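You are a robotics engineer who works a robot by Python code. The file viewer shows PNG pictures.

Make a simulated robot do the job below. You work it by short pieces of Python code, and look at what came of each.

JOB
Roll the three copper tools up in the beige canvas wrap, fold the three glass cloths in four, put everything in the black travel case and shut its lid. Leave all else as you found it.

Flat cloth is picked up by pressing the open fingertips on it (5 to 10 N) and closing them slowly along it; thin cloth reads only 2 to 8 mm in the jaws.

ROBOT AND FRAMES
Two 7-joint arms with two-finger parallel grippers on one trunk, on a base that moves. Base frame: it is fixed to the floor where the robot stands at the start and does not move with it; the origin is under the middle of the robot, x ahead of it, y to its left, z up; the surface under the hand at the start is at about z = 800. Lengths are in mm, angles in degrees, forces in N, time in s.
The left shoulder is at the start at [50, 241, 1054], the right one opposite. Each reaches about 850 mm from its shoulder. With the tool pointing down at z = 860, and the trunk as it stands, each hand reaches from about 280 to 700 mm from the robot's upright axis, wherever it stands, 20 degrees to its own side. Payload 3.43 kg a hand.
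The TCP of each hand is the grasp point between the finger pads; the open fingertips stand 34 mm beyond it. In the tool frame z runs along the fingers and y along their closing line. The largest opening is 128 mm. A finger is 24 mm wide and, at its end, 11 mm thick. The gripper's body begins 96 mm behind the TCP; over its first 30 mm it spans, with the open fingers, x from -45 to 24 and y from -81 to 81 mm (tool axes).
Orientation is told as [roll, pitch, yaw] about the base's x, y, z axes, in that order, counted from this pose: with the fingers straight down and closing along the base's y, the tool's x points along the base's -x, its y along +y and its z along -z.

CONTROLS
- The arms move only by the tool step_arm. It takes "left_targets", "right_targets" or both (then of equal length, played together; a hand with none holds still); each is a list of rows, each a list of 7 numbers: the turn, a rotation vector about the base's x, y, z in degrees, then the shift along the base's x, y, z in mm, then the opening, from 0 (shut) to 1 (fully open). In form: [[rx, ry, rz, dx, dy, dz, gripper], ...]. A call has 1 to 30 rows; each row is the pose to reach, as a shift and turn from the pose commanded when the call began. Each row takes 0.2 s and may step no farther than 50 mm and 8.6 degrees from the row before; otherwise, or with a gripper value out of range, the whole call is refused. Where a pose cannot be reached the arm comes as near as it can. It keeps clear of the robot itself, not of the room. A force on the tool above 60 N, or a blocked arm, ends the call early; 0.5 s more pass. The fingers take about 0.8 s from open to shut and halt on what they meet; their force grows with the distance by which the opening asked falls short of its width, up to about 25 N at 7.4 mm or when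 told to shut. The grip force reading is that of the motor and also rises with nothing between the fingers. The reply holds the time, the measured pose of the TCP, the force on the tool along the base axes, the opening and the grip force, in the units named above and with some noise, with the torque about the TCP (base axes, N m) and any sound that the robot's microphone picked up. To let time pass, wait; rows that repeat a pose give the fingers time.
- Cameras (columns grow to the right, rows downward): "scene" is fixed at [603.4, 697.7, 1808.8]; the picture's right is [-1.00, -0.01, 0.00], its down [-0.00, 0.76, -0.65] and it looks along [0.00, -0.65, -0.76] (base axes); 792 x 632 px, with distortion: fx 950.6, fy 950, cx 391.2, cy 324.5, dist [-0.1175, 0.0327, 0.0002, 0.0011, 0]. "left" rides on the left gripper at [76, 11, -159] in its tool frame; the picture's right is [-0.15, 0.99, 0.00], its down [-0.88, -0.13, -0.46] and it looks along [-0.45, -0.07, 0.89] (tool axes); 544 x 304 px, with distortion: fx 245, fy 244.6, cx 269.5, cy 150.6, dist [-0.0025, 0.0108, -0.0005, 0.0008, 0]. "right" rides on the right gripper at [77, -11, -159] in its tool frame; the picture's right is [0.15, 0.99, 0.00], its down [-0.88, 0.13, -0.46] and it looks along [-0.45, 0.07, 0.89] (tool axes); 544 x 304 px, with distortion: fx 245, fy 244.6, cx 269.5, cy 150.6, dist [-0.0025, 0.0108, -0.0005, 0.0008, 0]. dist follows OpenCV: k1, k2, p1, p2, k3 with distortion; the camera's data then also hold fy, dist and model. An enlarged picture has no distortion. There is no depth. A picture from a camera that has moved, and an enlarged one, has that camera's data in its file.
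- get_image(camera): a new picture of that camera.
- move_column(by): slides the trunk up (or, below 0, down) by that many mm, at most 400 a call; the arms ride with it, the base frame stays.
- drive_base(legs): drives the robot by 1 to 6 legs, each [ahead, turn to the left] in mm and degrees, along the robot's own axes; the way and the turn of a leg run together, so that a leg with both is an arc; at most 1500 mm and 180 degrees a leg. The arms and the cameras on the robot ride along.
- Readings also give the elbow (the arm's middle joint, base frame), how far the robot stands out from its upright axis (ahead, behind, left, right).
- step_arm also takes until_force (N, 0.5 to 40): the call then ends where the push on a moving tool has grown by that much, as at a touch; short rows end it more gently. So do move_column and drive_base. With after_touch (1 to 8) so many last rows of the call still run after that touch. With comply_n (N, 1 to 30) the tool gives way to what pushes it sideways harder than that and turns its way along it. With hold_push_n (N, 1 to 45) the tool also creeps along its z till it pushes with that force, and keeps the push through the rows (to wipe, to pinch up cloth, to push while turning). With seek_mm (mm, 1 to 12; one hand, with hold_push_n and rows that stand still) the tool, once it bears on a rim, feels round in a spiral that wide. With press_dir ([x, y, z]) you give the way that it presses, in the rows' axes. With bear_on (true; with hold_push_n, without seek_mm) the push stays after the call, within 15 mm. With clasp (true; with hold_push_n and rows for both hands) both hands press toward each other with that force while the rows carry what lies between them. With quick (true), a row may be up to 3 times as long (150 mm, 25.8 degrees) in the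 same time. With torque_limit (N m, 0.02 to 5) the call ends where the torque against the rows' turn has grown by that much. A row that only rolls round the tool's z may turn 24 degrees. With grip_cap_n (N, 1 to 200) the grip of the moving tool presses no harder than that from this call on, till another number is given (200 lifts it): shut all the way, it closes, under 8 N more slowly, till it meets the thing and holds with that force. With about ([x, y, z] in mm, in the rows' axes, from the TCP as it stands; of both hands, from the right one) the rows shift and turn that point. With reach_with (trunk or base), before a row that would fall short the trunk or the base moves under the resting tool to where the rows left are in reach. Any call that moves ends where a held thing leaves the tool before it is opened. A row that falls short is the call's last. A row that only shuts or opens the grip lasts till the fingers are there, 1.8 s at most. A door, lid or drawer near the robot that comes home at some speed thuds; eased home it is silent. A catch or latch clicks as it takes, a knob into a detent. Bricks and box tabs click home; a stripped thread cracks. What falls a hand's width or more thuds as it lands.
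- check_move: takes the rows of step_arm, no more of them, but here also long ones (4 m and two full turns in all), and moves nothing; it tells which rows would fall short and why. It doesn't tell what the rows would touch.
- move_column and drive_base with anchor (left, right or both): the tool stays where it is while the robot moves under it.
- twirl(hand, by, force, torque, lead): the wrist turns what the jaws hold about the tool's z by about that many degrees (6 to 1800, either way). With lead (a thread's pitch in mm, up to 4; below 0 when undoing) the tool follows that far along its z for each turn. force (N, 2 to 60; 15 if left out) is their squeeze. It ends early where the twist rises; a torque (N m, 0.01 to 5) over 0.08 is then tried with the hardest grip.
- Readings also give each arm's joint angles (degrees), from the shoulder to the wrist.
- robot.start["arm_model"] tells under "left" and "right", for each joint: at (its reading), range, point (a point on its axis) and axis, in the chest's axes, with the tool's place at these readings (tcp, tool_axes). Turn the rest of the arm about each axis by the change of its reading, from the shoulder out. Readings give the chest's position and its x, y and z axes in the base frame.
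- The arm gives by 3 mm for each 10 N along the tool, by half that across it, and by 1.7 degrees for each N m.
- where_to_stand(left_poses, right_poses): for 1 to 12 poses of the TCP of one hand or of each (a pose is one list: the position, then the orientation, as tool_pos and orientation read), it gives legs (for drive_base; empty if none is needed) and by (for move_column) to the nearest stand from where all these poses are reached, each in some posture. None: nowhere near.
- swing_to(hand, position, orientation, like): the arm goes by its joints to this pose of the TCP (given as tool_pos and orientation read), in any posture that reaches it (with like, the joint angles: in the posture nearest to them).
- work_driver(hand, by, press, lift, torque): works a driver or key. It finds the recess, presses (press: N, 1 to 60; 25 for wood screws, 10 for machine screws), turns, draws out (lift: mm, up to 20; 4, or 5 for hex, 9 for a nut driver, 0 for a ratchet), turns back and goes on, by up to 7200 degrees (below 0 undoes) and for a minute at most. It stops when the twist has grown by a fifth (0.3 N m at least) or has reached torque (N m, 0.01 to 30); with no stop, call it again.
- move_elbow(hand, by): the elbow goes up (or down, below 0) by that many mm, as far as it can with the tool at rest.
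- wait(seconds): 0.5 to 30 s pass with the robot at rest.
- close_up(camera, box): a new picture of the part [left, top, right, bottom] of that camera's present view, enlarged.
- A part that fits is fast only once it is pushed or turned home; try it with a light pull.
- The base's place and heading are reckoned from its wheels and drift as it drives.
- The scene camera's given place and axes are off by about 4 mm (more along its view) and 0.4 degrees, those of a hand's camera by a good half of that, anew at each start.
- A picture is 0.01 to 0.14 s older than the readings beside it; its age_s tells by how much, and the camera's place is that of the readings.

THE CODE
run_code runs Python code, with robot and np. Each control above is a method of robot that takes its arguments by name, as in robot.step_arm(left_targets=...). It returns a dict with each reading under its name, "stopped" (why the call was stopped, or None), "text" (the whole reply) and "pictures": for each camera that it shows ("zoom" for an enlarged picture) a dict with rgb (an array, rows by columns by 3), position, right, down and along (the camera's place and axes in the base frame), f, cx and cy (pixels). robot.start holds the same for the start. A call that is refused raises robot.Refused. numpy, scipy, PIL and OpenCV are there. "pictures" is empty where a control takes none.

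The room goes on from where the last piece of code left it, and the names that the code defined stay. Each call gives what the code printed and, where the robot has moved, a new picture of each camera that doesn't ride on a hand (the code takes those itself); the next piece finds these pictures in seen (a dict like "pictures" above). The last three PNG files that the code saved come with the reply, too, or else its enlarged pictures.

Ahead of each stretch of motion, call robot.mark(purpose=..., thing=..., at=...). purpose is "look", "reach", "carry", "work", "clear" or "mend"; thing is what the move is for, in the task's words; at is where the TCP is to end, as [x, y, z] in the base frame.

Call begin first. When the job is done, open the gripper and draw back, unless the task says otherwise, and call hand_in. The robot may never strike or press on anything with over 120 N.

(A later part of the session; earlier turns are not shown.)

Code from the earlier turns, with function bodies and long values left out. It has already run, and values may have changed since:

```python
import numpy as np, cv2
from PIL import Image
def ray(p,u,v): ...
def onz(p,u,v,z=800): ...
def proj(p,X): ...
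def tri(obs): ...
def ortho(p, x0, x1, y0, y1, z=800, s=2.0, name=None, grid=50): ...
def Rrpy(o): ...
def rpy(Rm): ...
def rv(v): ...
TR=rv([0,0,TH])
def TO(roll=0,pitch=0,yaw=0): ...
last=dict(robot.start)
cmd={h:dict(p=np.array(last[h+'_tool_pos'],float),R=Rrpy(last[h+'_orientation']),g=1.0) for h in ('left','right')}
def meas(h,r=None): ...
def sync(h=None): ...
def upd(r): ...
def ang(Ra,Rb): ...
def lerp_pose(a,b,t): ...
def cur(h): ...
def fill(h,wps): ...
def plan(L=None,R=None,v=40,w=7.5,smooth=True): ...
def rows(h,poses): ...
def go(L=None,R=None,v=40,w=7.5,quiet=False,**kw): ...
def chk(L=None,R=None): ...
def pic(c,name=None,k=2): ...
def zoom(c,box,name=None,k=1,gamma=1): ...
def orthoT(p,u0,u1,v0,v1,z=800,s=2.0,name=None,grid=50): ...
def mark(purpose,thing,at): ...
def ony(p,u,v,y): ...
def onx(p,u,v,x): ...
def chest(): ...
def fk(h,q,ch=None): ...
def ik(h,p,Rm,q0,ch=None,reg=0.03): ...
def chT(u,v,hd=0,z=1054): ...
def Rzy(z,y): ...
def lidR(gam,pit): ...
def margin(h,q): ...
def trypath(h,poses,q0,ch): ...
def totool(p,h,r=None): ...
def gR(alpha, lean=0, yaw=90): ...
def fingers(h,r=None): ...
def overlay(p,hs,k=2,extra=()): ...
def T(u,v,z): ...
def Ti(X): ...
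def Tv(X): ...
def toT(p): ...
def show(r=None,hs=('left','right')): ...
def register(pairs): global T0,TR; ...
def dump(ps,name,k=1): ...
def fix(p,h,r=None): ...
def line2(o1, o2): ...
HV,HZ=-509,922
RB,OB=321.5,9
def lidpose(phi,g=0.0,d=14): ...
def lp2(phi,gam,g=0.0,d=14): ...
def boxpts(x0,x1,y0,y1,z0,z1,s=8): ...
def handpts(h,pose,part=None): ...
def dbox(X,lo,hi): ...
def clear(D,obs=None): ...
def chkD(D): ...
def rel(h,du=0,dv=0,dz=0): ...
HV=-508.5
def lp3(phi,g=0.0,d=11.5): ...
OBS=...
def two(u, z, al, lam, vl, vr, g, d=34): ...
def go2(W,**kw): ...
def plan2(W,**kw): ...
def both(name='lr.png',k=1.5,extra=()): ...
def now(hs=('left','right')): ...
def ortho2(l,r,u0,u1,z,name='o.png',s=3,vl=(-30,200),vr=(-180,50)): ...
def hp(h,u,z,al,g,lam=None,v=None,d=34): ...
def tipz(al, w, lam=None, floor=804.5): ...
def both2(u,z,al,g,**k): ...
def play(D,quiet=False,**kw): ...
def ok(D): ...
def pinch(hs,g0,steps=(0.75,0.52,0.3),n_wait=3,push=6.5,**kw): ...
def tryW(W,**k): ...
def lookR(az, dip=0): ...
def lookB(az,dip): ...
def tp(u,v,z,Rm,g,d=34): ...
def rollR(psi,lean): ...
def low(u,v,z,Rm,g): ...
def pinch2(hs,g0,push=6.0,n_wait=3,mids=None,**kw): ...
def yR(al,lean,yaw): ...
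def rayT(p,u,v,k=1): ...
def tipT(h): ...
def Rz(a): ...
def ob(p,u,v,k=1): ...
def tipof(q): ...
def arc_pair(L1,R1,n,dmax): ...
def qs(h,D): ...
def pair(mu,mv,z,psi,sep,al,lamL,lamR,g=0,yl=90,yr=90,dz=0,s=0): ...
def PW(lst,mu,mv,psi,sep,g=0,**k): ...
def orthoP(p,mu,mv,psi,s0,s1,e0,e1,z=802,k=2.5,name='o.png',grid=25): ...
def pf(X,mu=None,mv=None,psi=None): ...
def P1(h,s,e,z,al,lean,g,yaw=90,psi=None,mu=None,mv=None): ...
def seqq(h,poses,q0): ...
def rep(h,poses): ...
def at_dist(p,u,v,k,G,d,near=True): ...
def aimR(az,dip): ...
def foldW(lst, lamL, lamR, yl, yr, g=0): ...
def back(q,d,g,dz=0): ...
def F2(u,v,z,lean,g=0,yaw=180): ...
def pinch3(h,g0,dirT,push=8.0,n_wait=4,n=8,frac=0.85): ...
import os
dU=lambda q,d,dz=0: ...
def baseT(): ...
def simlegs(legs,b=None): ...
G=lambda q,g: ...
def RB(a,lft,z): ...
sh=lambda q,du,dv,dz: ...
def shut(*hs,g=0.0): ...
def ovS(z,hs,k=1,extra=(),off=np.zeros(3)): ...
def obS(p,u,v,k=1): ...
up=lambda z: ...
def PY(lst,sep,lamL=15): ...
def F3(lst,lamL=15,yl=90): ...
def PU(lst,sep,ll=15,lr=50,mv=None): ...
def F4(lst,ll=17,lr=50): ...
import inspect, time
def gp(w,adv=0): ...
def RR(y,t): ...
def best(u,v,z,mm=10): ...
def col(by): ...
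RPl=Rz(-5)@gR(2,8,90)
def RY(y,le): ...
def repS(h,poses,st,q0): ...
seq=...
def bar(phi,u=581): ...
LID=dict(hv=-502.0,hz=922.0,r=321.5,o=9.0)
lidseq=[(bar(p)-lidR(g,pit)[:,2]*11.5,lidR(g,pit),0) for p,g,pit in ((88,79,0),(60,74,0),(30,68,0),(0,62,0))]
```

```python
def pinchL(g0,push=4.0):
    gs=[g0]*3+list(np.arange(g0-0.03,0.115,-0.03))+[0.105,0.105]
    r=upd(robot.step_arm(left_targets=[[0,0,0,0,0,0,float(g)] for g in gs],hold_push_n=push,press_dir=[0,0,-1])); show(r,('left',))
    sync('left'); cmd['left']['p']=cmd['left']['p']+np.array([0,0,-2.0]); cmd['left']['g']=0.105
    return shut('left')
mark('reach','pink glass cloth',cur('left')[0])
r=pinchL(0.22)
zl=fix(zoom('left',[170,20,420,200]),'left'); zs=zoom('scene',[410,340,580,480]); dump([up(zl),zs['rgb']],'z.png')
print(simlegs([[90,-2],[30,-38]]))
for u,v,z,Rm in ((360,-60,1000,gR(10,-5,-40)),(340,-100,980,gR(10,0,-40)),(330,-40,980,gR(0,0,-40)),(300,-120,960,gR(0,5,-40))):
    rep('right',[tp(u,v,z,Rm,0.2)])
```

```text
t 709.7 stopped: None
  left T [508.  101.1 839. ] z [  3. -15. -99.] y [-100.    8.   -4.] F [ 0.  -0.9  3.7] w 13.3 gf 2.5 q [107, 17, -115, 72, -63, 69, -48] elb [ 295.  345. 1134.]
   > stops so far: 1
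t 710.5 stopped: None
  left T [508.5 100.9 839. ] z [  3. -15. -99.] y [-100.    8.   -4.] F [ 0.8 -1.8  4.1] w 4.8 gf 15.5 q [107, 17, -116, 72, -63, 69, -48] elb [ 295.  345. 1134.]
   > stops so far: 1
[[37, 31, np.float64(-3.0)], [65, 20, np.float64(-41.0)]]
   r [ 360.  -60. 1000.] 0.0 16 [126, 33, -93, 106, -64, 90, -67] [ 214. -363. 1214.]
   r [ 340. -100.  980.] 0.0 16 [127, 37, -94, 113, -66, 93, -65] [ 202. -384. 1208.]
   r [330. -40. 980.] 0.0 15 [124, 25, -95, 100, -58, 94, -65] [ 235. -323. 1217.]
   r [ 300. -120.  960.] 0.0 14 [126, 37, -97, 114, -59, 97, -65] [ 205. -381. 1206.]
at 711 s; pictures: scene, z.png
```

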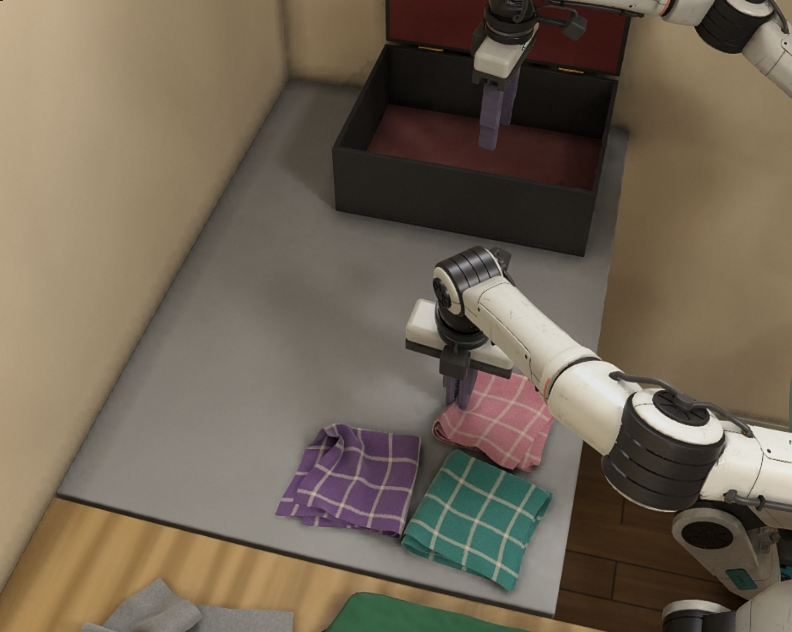

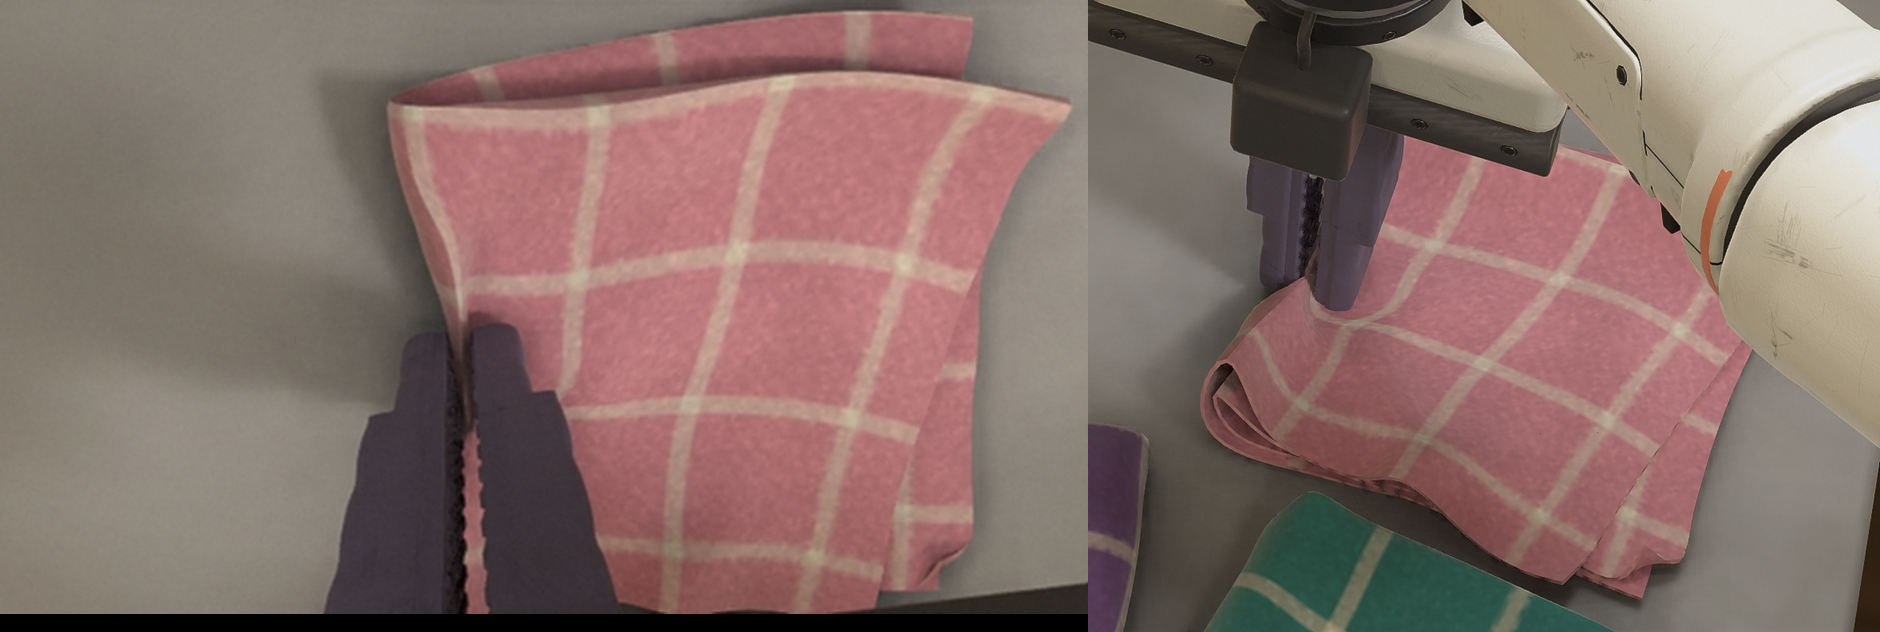

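```python
L=[tp(507,97,830,RPl,0),tp(490,92,900,Rz(-4)@gR(2,9,90),0),tp(468,85,1000,Rz(8)@gR(3,10,90),0),tp(455,80,1075,Rz(25)@gR(4,12,90),0)]
Ra=cur('right'); Rp=tp(285,-125,965,gR(0,5,-40),0.2)
R=[lerp_pose(Ra,sh(Rp,0,0,40),0.12),lerp_pose(Ra,sh(Rp,0,0,40),0.45),lerp_pose(Ra,sh(Rp,0,0,20),0.8),Rp]
D=plan(L,R,v=[12,24,28,25]); clear(D); qs('left',D); qs('right',D)
mark('carry','pink glass cloth',T(720,-408,860))
if ok(D):
    r=play(D); time.sleep(1); l,rr=both(); print(last['stands out'])
```

```text
17 rows {'hands': (121.2, 12), 'lf-table': (7.9, 0), 'rf-case': (21.9, 0)}
left 0.0 26.1 [ 135.   17. -109.   70.  -49.   89.  -14.] [ 221.  341. 1266.]
right 0.0 11.8 [127.  38. -96. 116. -57.  98. -64.] [ 198. -388. 1208.]
t 714.9 stopped: None
  left T [ 449.5   86.1 1108.1] z [ 15. -16. -98.] y [-90. -42.  -7.] F [ 0.5 -0.9 -1.4] w 3.8 gf 25.1 q [135, 17, -109, 70, -49, 89, -14] elb [ 221.  342. 1266.]
  right T [ 284.5 -122.   999.7] z [  -1.  -10. -100.] y [64. 76. -8.] F [0.3 0.9 0.5] w 26.0 gf 0.1 q [128, 38, -97, 116, -57, 98, -64] elb [ 197. -386. 1212.]
   > stops so far: 1
[550.0, 280.0, 380.0, 480.0]
at 716 s; pictures: scene, lr.png
```

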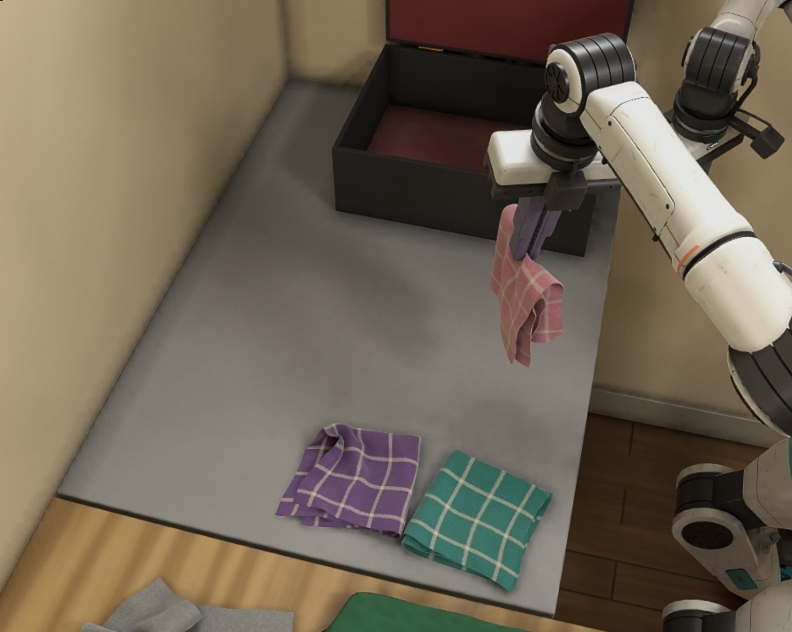

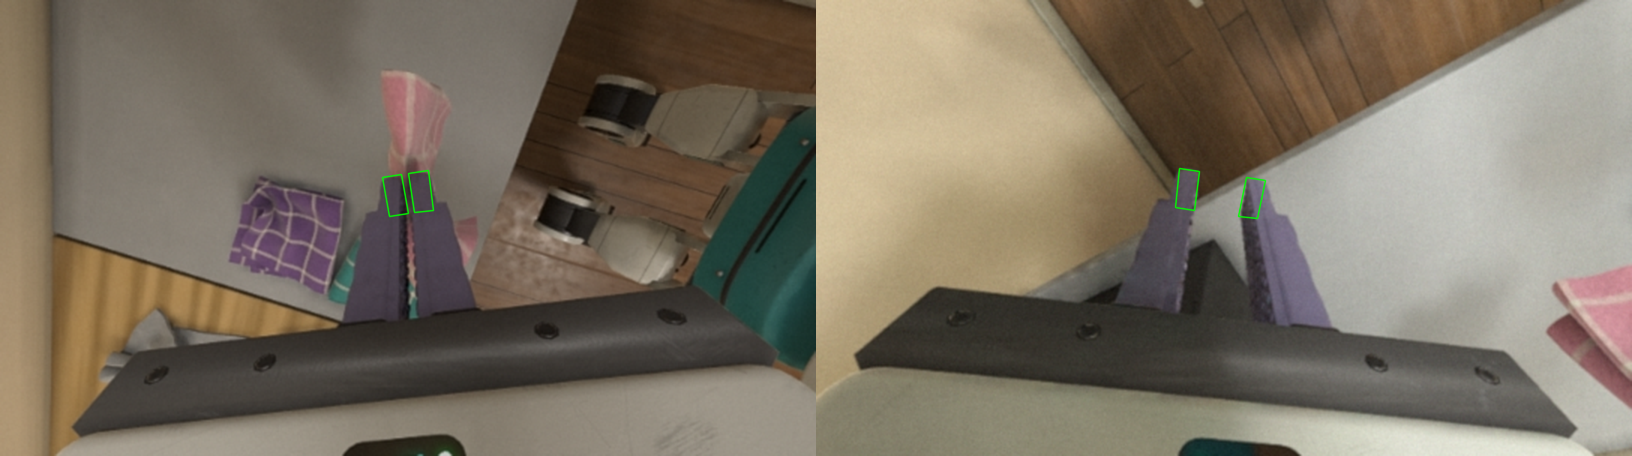

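```python
zs=zoom('scene',[440,190,640,380],'z.png',1.5); print(last['robot x, y, heading'],baseT())
```

```text
[-38.3, 43.8, -15.7] [-52.5  33.9  -1. ]
at 717 s; pictures: z.png
```

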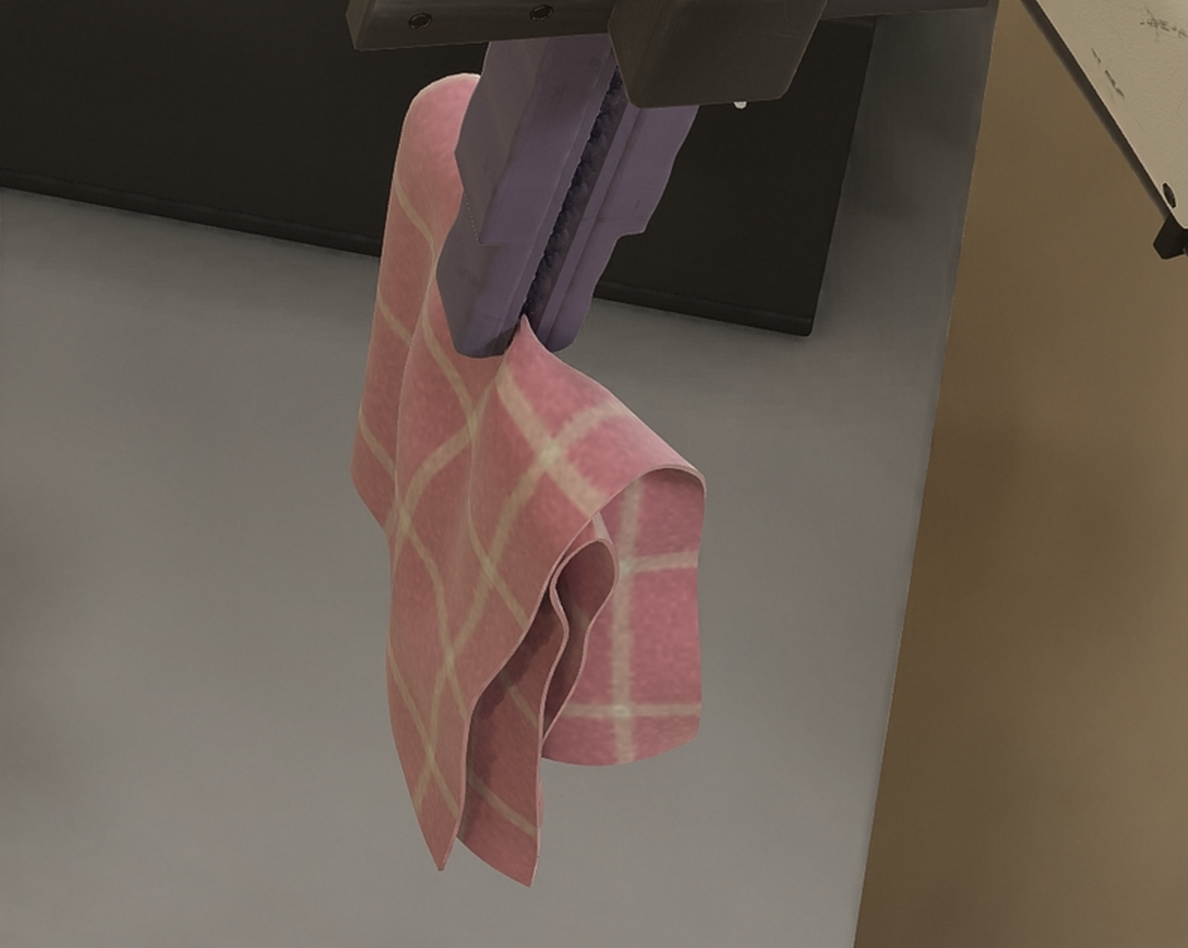

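```python
r=upd(robot.drive_base(legs=[[90,-2],[30,-38]])); sync(); cmd['left']['g']=0.0; cmd['right']['g']=0.2
show(r); print(baseT(),r['stands out'],r['chest position'])
time.sleep(1.5)
l,rr=both()
orthoT(l,340,820,-560,-130,923,1.8,'/tmp/o1.png',25); orthoT(rr,340,820,-560,-130,923,1.8,'/tmp/o2.png',25)
dump([np.array(Image.open('/tmp/o1.png')),np.array(Image.open('/tmp/o2.png'))],'o.png'); os.remove('/tmp/o1.png'); os.remove('/tmp/o2.png')
```

```text
t 720.2 stopped: None
  left T [ 489.5 -253.8 1108.1] z [  1. -22. -98.] y [-97.  25.  -7.] F [-1.2 -1.3 -0.3] w 3.9 gf 25.3 q [135, 17, -108, 70, -49, 89, -14] elb [ 473.   89. 1265.]
  right T [ 230.9 -311.3  999.3] z [  -7.   -7. -100.] y [98. 19. -8.] F [0.8 0.6 0.5] w 26.0 gf 0.2 q [128, 38, -97, 116, -57, 98, -64] elb [  -3. -461. 1212.]
   > stops so far: 1
[ 67.7  24.  -39.9] [550.0, 280.0, 380.0, 480.0] [74.9, -0.5, 1055.2]
at 722 s; pictures: scene, lr.png, o.png
```

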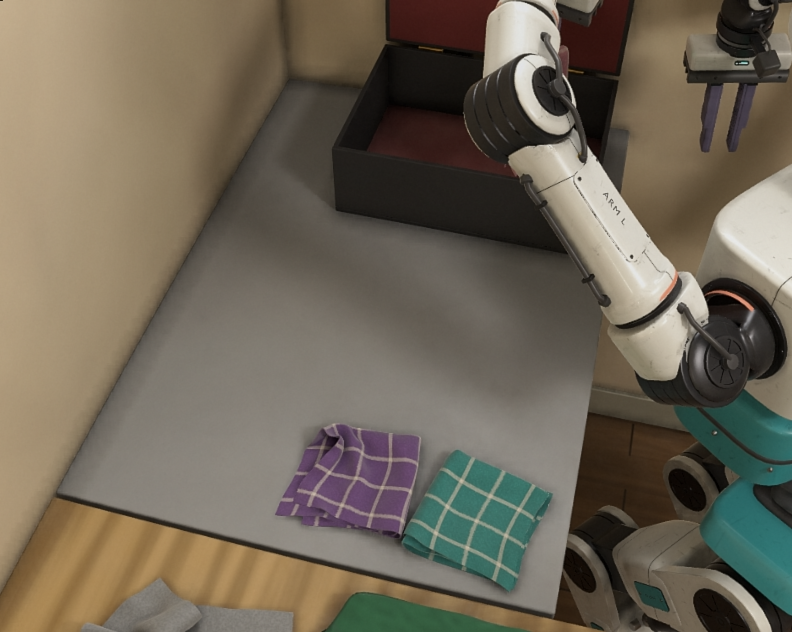

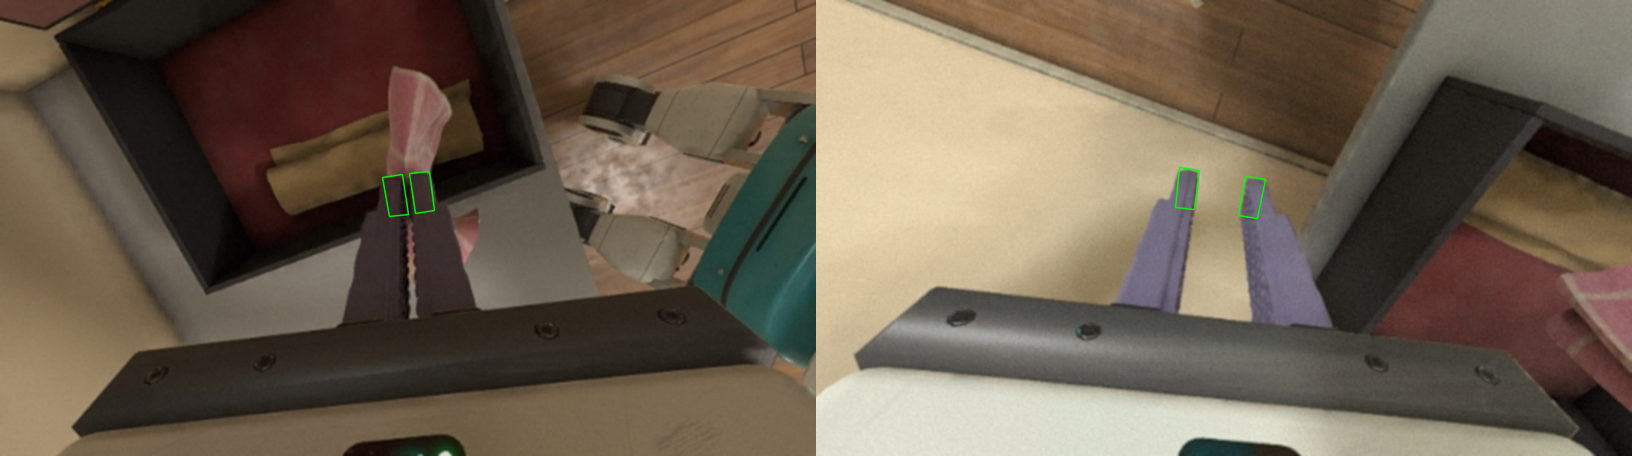

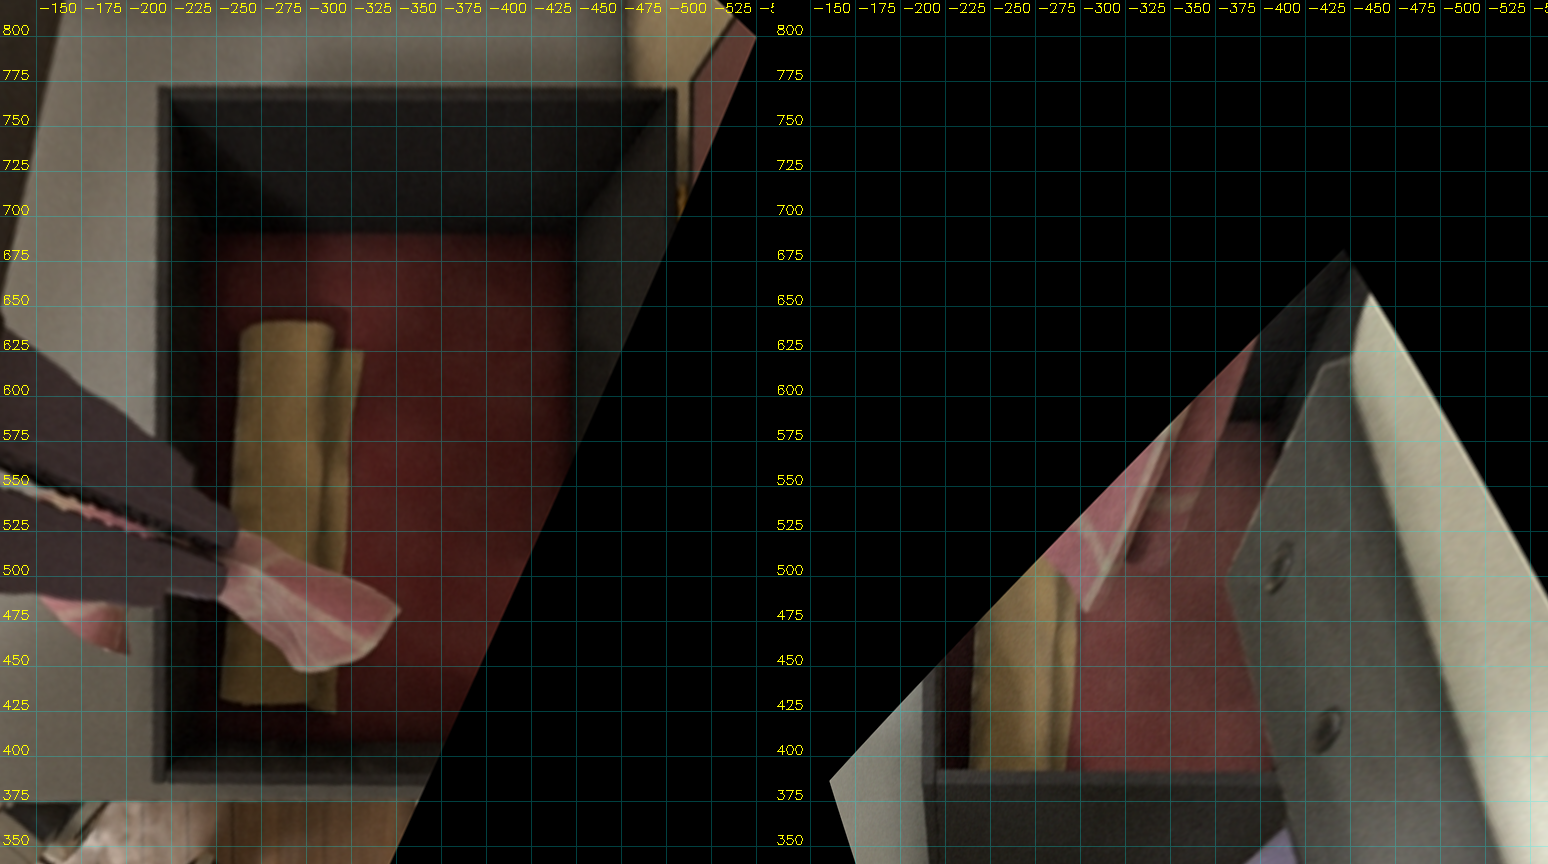

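```python
CW={'front':([384,-224,700],[772,-214,923]),'near':([384,-506,700],[392,-214,923]),'far':([764,-506,700],[772,-214,923]),'back':([384,-506,700],[772,-497,923]),'floor':([384,-506,700],[772,-214,808]),'lid':([384,-532,920],[772,-504,1215]),'rwall':OBS['rwall'],'wall':OBS['wall']}
VV=-410
L=[tp(455,-370,1060,Rz(-5)@gR(0,13,90),0),tp(432,VV,1005,gR(-2,13,90),0),tp(428,VV,962,gR(-3,13,90),0),tp(462,VV,938,gR(-4,13,90),0),tp(515,VV,908,gR(-4,13,90),0),tp(562,VV,868,gR(-4,13,90),0),tp(586,VV,840,gR(-4,13,90),0),tp(595,VV,827,gR(-4,13,90),0)]
D=plan(L=L,v=[26,22,14,12,14,14,11,7]); clear(D,CW); qs('left',D)
if ok(D):
    r=play(D); time.sleep(1)
    l,rr=both(); zs=zoom('scene',[400,60,640,250],'z.png',1.3,0.75)
```

```text
34 rows {'hands': (72.0, 11), 'lb-lid': (33.1, 33), 'lf-near': (44.5, 12), 'lf-floor': (15.5, 33)}
left 11.8 5.5 [  95.  -13. -116.    8.  -53.   79.  -31.] [ 434.  -84. 1071.]
left hand would fall short: row 23, 24, 25, 26, 27, 28, 29, 30 (row 23: the arm is stretched; short by 5.0 mm and 0.0 degrees; no clear posture reaches the last pose from here; it does with the base 100.0 mm ahead and 0.0 to the left; it does with the tool turned by [-25.0, -15.0, 6.0] degrees about the base axes; with reach_with the robot looks for a place from which the rows are in reach)
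at 722 s; pictures: scene
```

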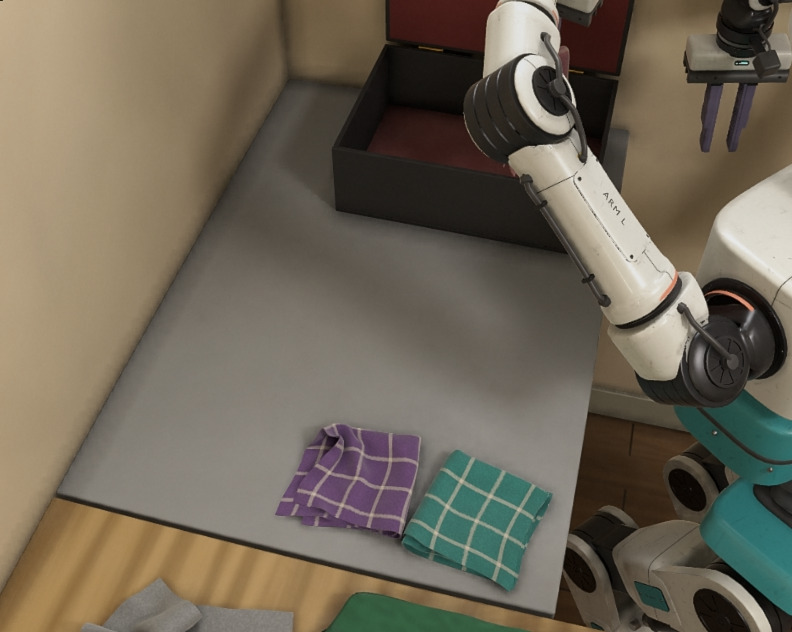

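```python
L=[tp(455,-370,1060,Rz(-5)@gR(0,14,90),0),tp(432,VV,1005,gR(-2,15,90),0),tp(428,VV,962,gR(-3,15,90),0),tp(462,VV,938,gR(-2,15,90),0),tp(515,VV,908,gR(-1,16,90),0),tp(562,VV,868,gR(1,17,90),0),tp(586,VV,840,gR(2,17,90),0),tp(595,VV,827,gR(2,17,90),0)]
D=plan(L=L,v=[26,22,14,12,14,14,11,7]); clear(D,CW); qs('left',D)
if ok(D):
    r=play(D); time.sleep(1)
    l,rr=both(); zs=zoom('scene',[400,60,640,250],'z.png',1.3,0.75)
```

```text
34 rows {'hands': (69.2, 11), 'lb-lid': (40.2, 8), 'lf-near': (44.1, 12), 'lf-floor': (15.1, 33)}
left 0.0 13.7 [ 100.   -5. -118.   29.  -55.   69.  -21.] [ 466.  -56. 1099.]
t 730.2 stopped: None
  left T [ 593.7 -400.3  859.9] z [  3. -29. -96.] y [-100.    0.   -3.] F [ 1.  -0.3 -0.4] w 3.9 gf 24.3 q [99, -5, -117, 28, -57, 70, -22] elb [ 465.  -57. 1097.]
   > stops so far: 1
at 730 s; pictures: scene, lr.png, z.png
```

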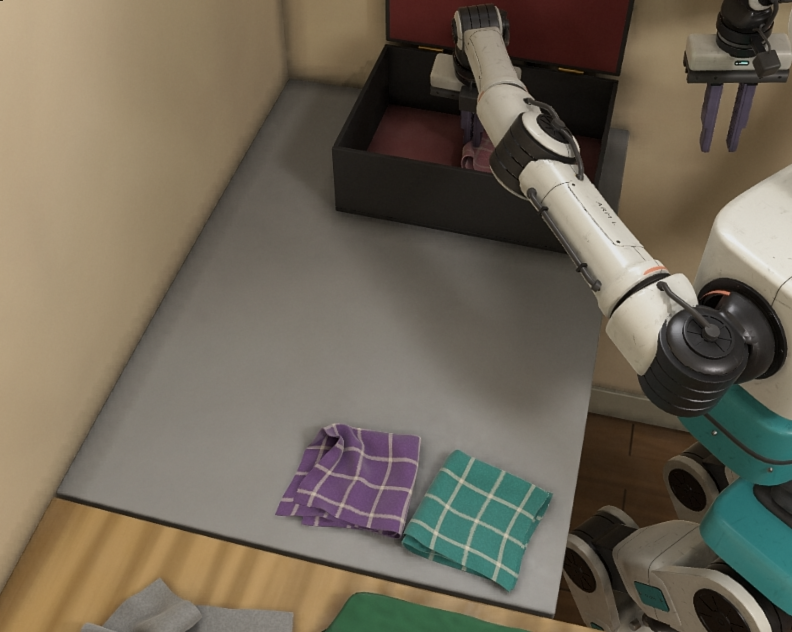

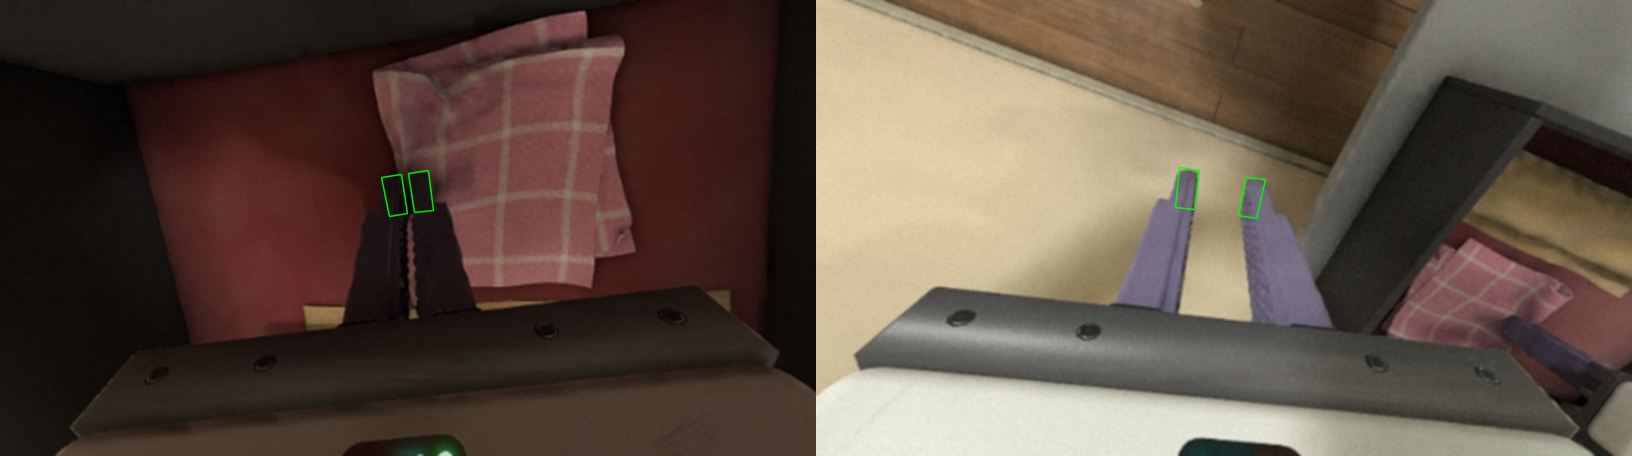

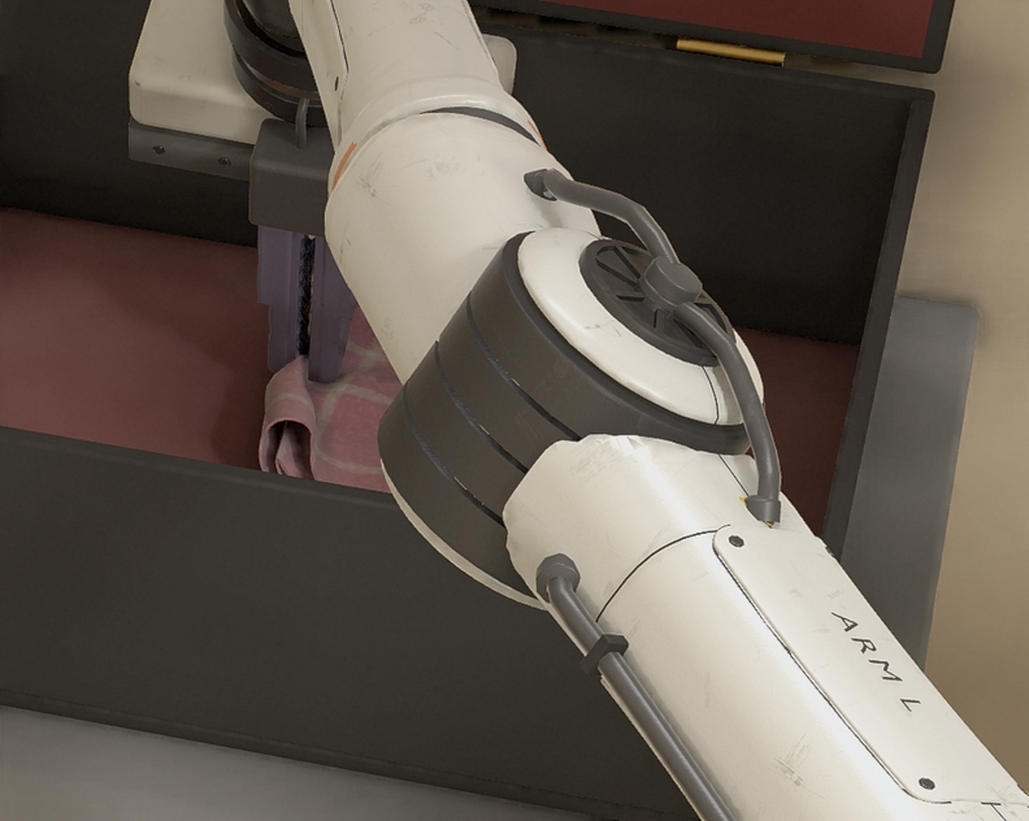

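```python
La=cur('left')
L=[G(La,0.1),sh(G(La,0.2),3,0,0),sh(G(La,0.2),4,0,1),sh(back(La,30,0.2),5,0,0),sh(back(La,125,0.22),-5,0,0)]
D=plan(L=L,v=[10,10,10,15,32]); clear(D,CW)
if ok(D):
    mark('clear','pink glass cloth',L[-1][0]); r=play(D); time.sleep(1)
    l=fix(pic('left'),'left'); zl=fix(zoom('left',[170,0,420,180]),'left')
    orthoT(zl,420,660,-520,-300,815,4,'o.png',20)
RPp=gR(0,12,90)
L2=[tp(570,-200,985,gR(2,14,90),0.22),tp(560,30,960,gR(1,13,90),0.22),tp(552,200,900,RPp,0.22),tp(550,250,868,RPp,0.22)]
D=plan(L=L2,v=[42,45,38,20]); clear(D); qs('left',D)
E,M,el,Q=trypath('left',[(q[0],q[1]) for q in D['left']],last['left_joint angles'],chest()); print(el[::3].round(),el[-1]); print(ok(D))
```

```text
8 rows {'hands': (207.4, 7), 'lf-floor': (14.7, 1), 'lb-lid': (47.4, 2)}
t 732.9 stopped: None
  left T [ 584.8 -363.7  979. ] z [  4. -29. -96.] y [-100.   -0.   -4.] F [-1.5 -1.5 -0.9] w 28.8 gf 0.1 q [115, 3, -116, 42, -53, 76, -16] elb [ 479.  -12. 1176.]
   > stops so far: 1
19 rows {'hands': (203.0, 0), 'lf-case': (26.9, 0)}
left 0.0 3.0 [121. 121. -91. 123. -80. 112. -44.] [344. 463. 980.]
[[ 496.   27. 1197.]
 [ 514.  130. 1229.]
 [ 516.  237. 1220.]
 [ 500.  341. 1160.]
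 [ 468.  405. 1053.]
 [ 390.  451. 1003.]
 [ 344.  463.  980.]] [343.5 463.4 980.4]
True
at 733 s; pictures: scene, o.png
```

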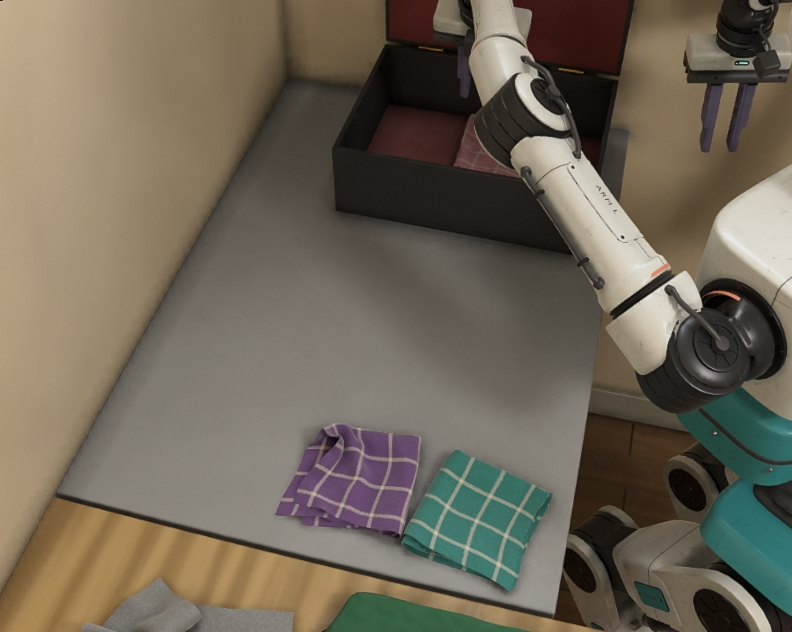

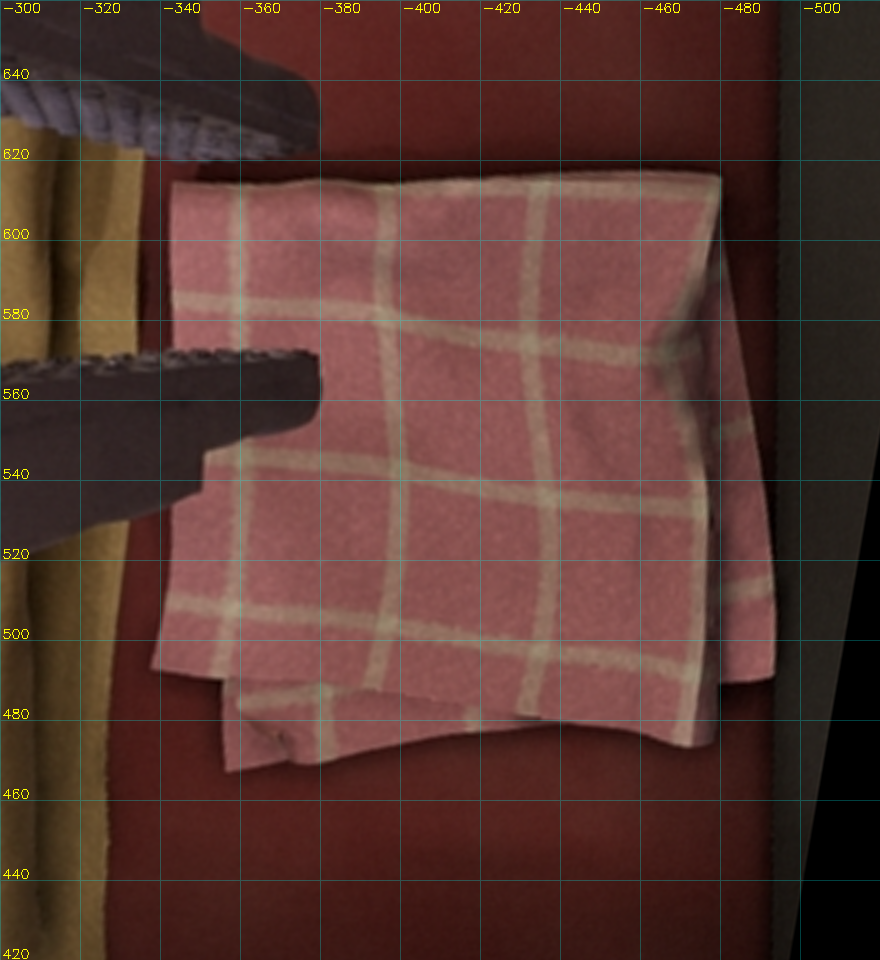

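```python
RPp=gR(2,14,90)
L2=[tp(570,-200,985,gR(2,15,90),0.22),tp(560,30,955,gR(2,15,90),0.22),tp(552,200,895,RPp,0.22),tp(550,250,866,RPp,0.22)]
D=plan(L=L2,v=[42,45,35,20])
if ok(D):
    mark('reach','purple glass cloth',T(550,250,840)); r=play(D)
    l=fix(pic('left','l.png',2),'left'); zl=fix(zoom('left',[100,0,440,200]),'left')
    orthoT(zl,440,720,150,340,812,3.6,'o.png',20)
```

```text
t 737.3 stopped: None
  left T [548.6 258.3 898.7] z [  3. -25. -97.] y [-100.   -0.   -3.] F [ 0.4 -0.9 -1.3] w 28.8 gf 0.2 q [114, 124, -86, 124, -78, 106, -47] elb [322. 472. 993.]
   > stops so far: 1
at 737 s; pictures: scene, l.png, o.png
```

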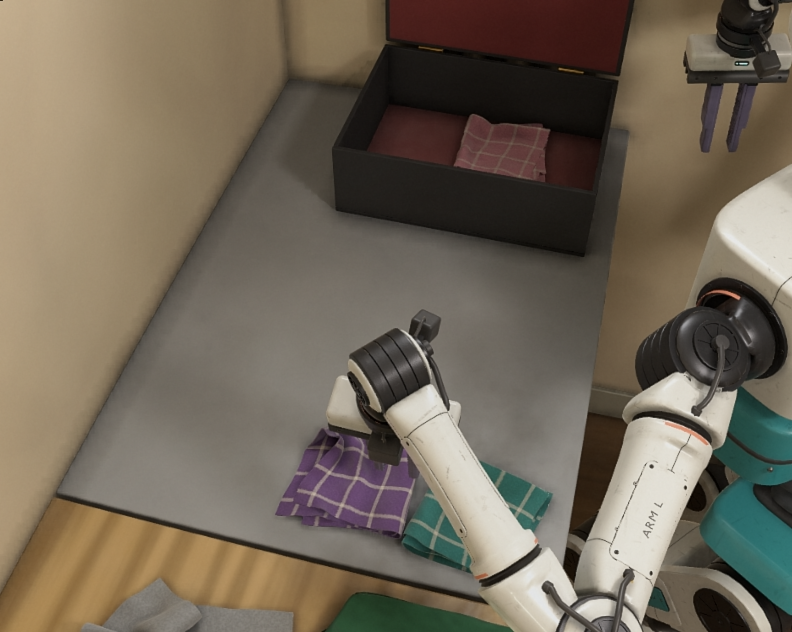

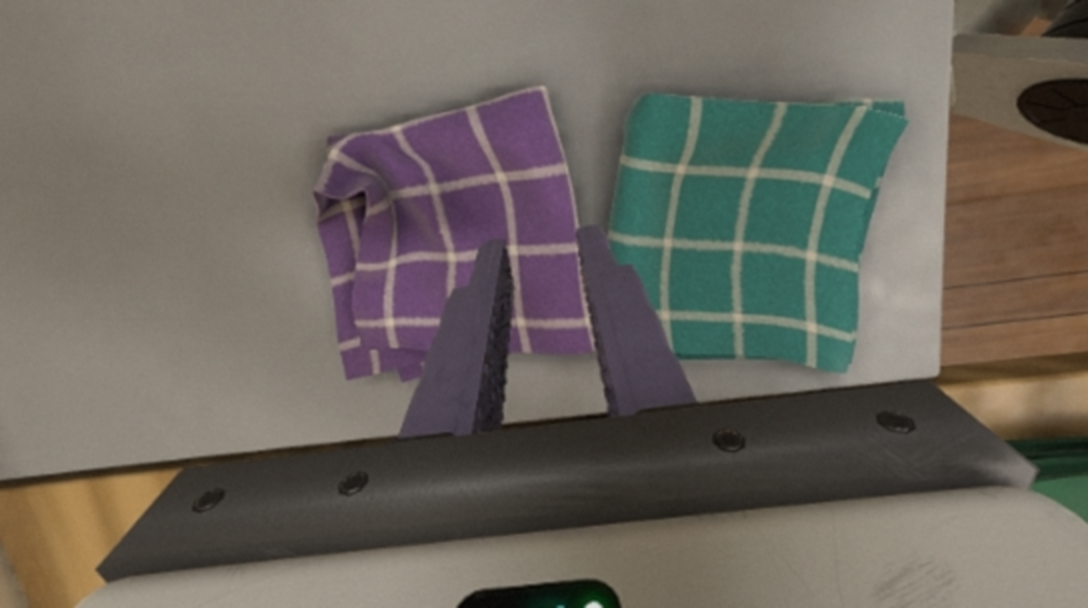

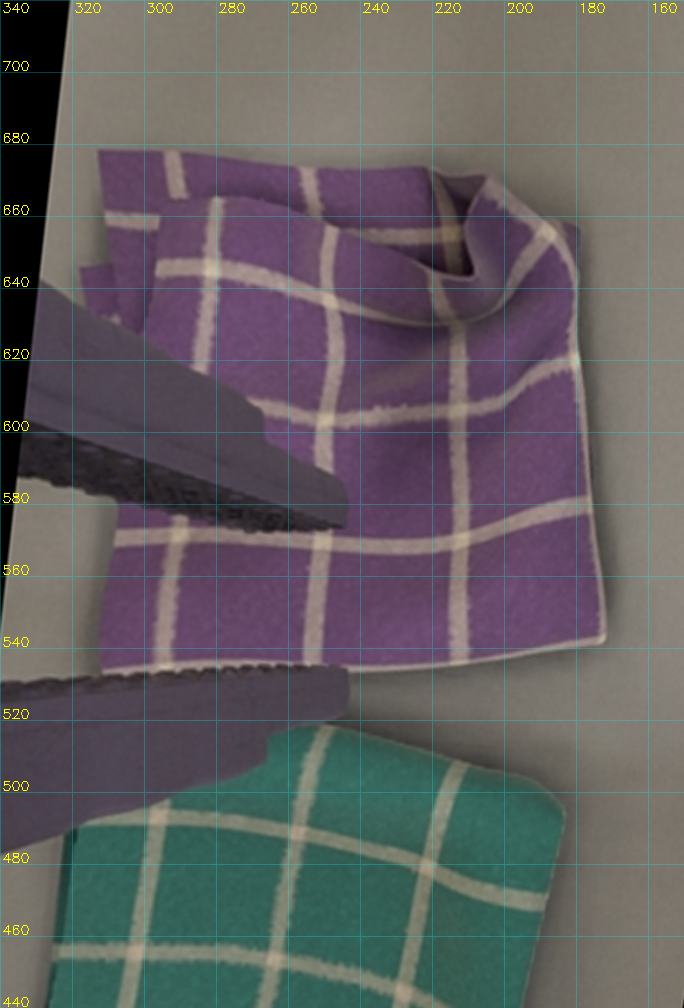

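```python
def pinchA(g0,dirT,push=4.0,frac=1.3,n=4):
    w0=128*g0; d=TR@np.array(dirT,float); rw=[[0,0,0,0,0,0,float(g0)]]*3
    for i in list(range(1,n+1))+[n]:
        w=w0+(13.4-w0)*i/n; rw.append([0,0,0,*map(float,d*(w0-w)/2*frac),float(w/128)])
    r=upd(robot.step_arm(left_targets=rw,hold_push_n=push,press_dir=[0,0,-1])); show(r,('left',))
    sync('left'); cmd['left']['p']=cmd['left']['p']+np.array([0,0,-2.0]); cmd['left']['g']=0.105
    return shut('left')
qP=tp(545,246,812,Rz(1)@RPp,0.215)
D=plan(L=[back(qP,22,0.215),qP],v=[17,8])
if ok(D):
    r=play(D); r=pinchA(0.215,(1,0,0)); time.sleep(0.5)
    zl=fix(zoom('left',[100,0,440,200],'z.png',2),'left')
```

```text
t 738.6 stopped: None
  left T [543.5 253.9 845. ] z [  4. -24. -97.] y [-100.   -2.   -3.] F [ 0.7 -0.4 -0.6] w 28.8 gf 0.0 q [104, 128, -92, 127, -82, 91, -49] elb [ 294.  479. 1013.]
   > stops so far: 1
t 740.9 stopped: stopped in row 8 (left hand): the held thing left the tool; the commanded pose is now the measured one
  left T [553.  253.6 839.7] z [  4. -24. -97.] y [-100.   -2.   -4.] F [-1.1 -0.2  2.3] w 13.2 gf 1.4 q [103, 127, -93, 126, -83, 90, -50] elb [ 300.  479. 1015.]
   > stops so far: 1
   > stopped in row 8 (left hand): the held thing left the tool; the commanded pose is now the measured one
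t 746.1 stopped: None
  left T [552.9 253.6 839.9] z [  4. -24. -97.] y [-100.   -2.   -4.] F [-1.6 -0.8  2.3] w 3.9 gf 3.9 q [103, 127, -93, 126, -83, 90, -50] elb [ 299.  479. 1015.]
   > stops so far: 1
at 746 s; pictures: scene, z.png
```

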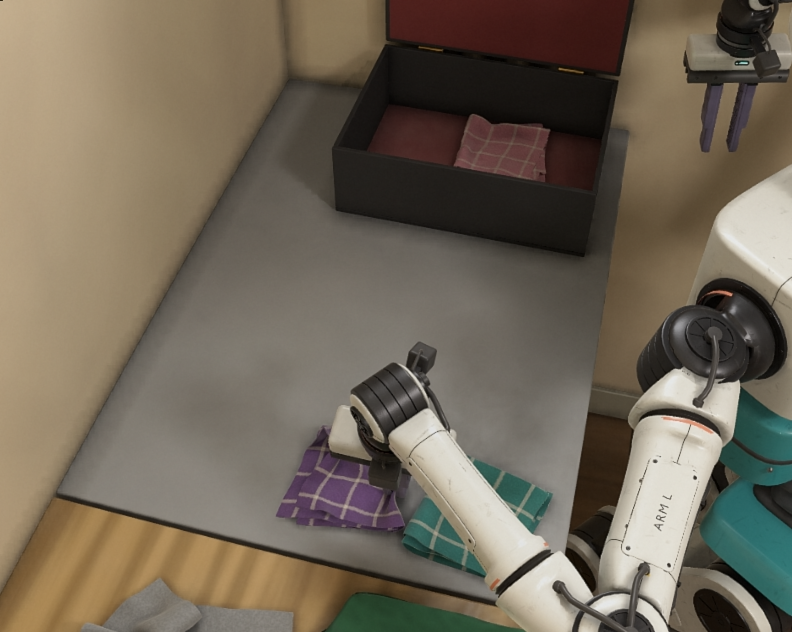

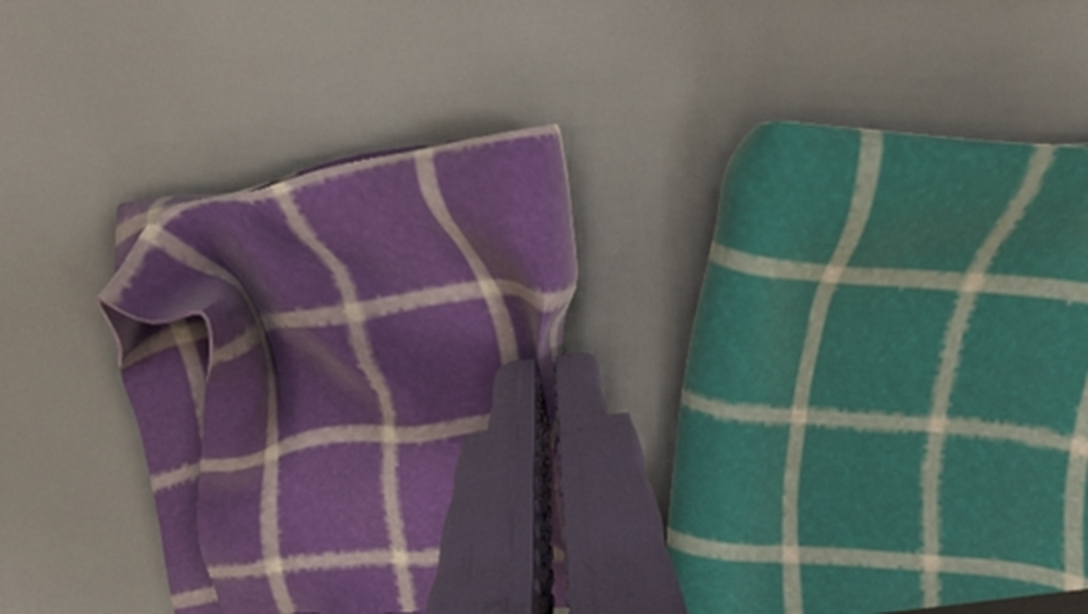

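```python
mark('carry','purple glass cloth',T(590,-410,862))
Rq=cur('left')[1]
r=go(L=[tp(556,246,822,Rq,0)],v=10)
zl=fix(zoom('left',[100,0,440,200],'z.png',2),'left')
```

```text
t 747.0 stopped: None
  left T [554.7 254.6 856.8] z [  4. -24. -97.] y [-100.   -2.   -4.] F [-1.2  0.8 -1.4] w 3.6 gf 3.5 q [103, 126, -90, 125, -81, 92, -49] elb [ 304.  479. 1018.]
   > stops so far: 1
at 747 s; pictures: scene, z.png
```

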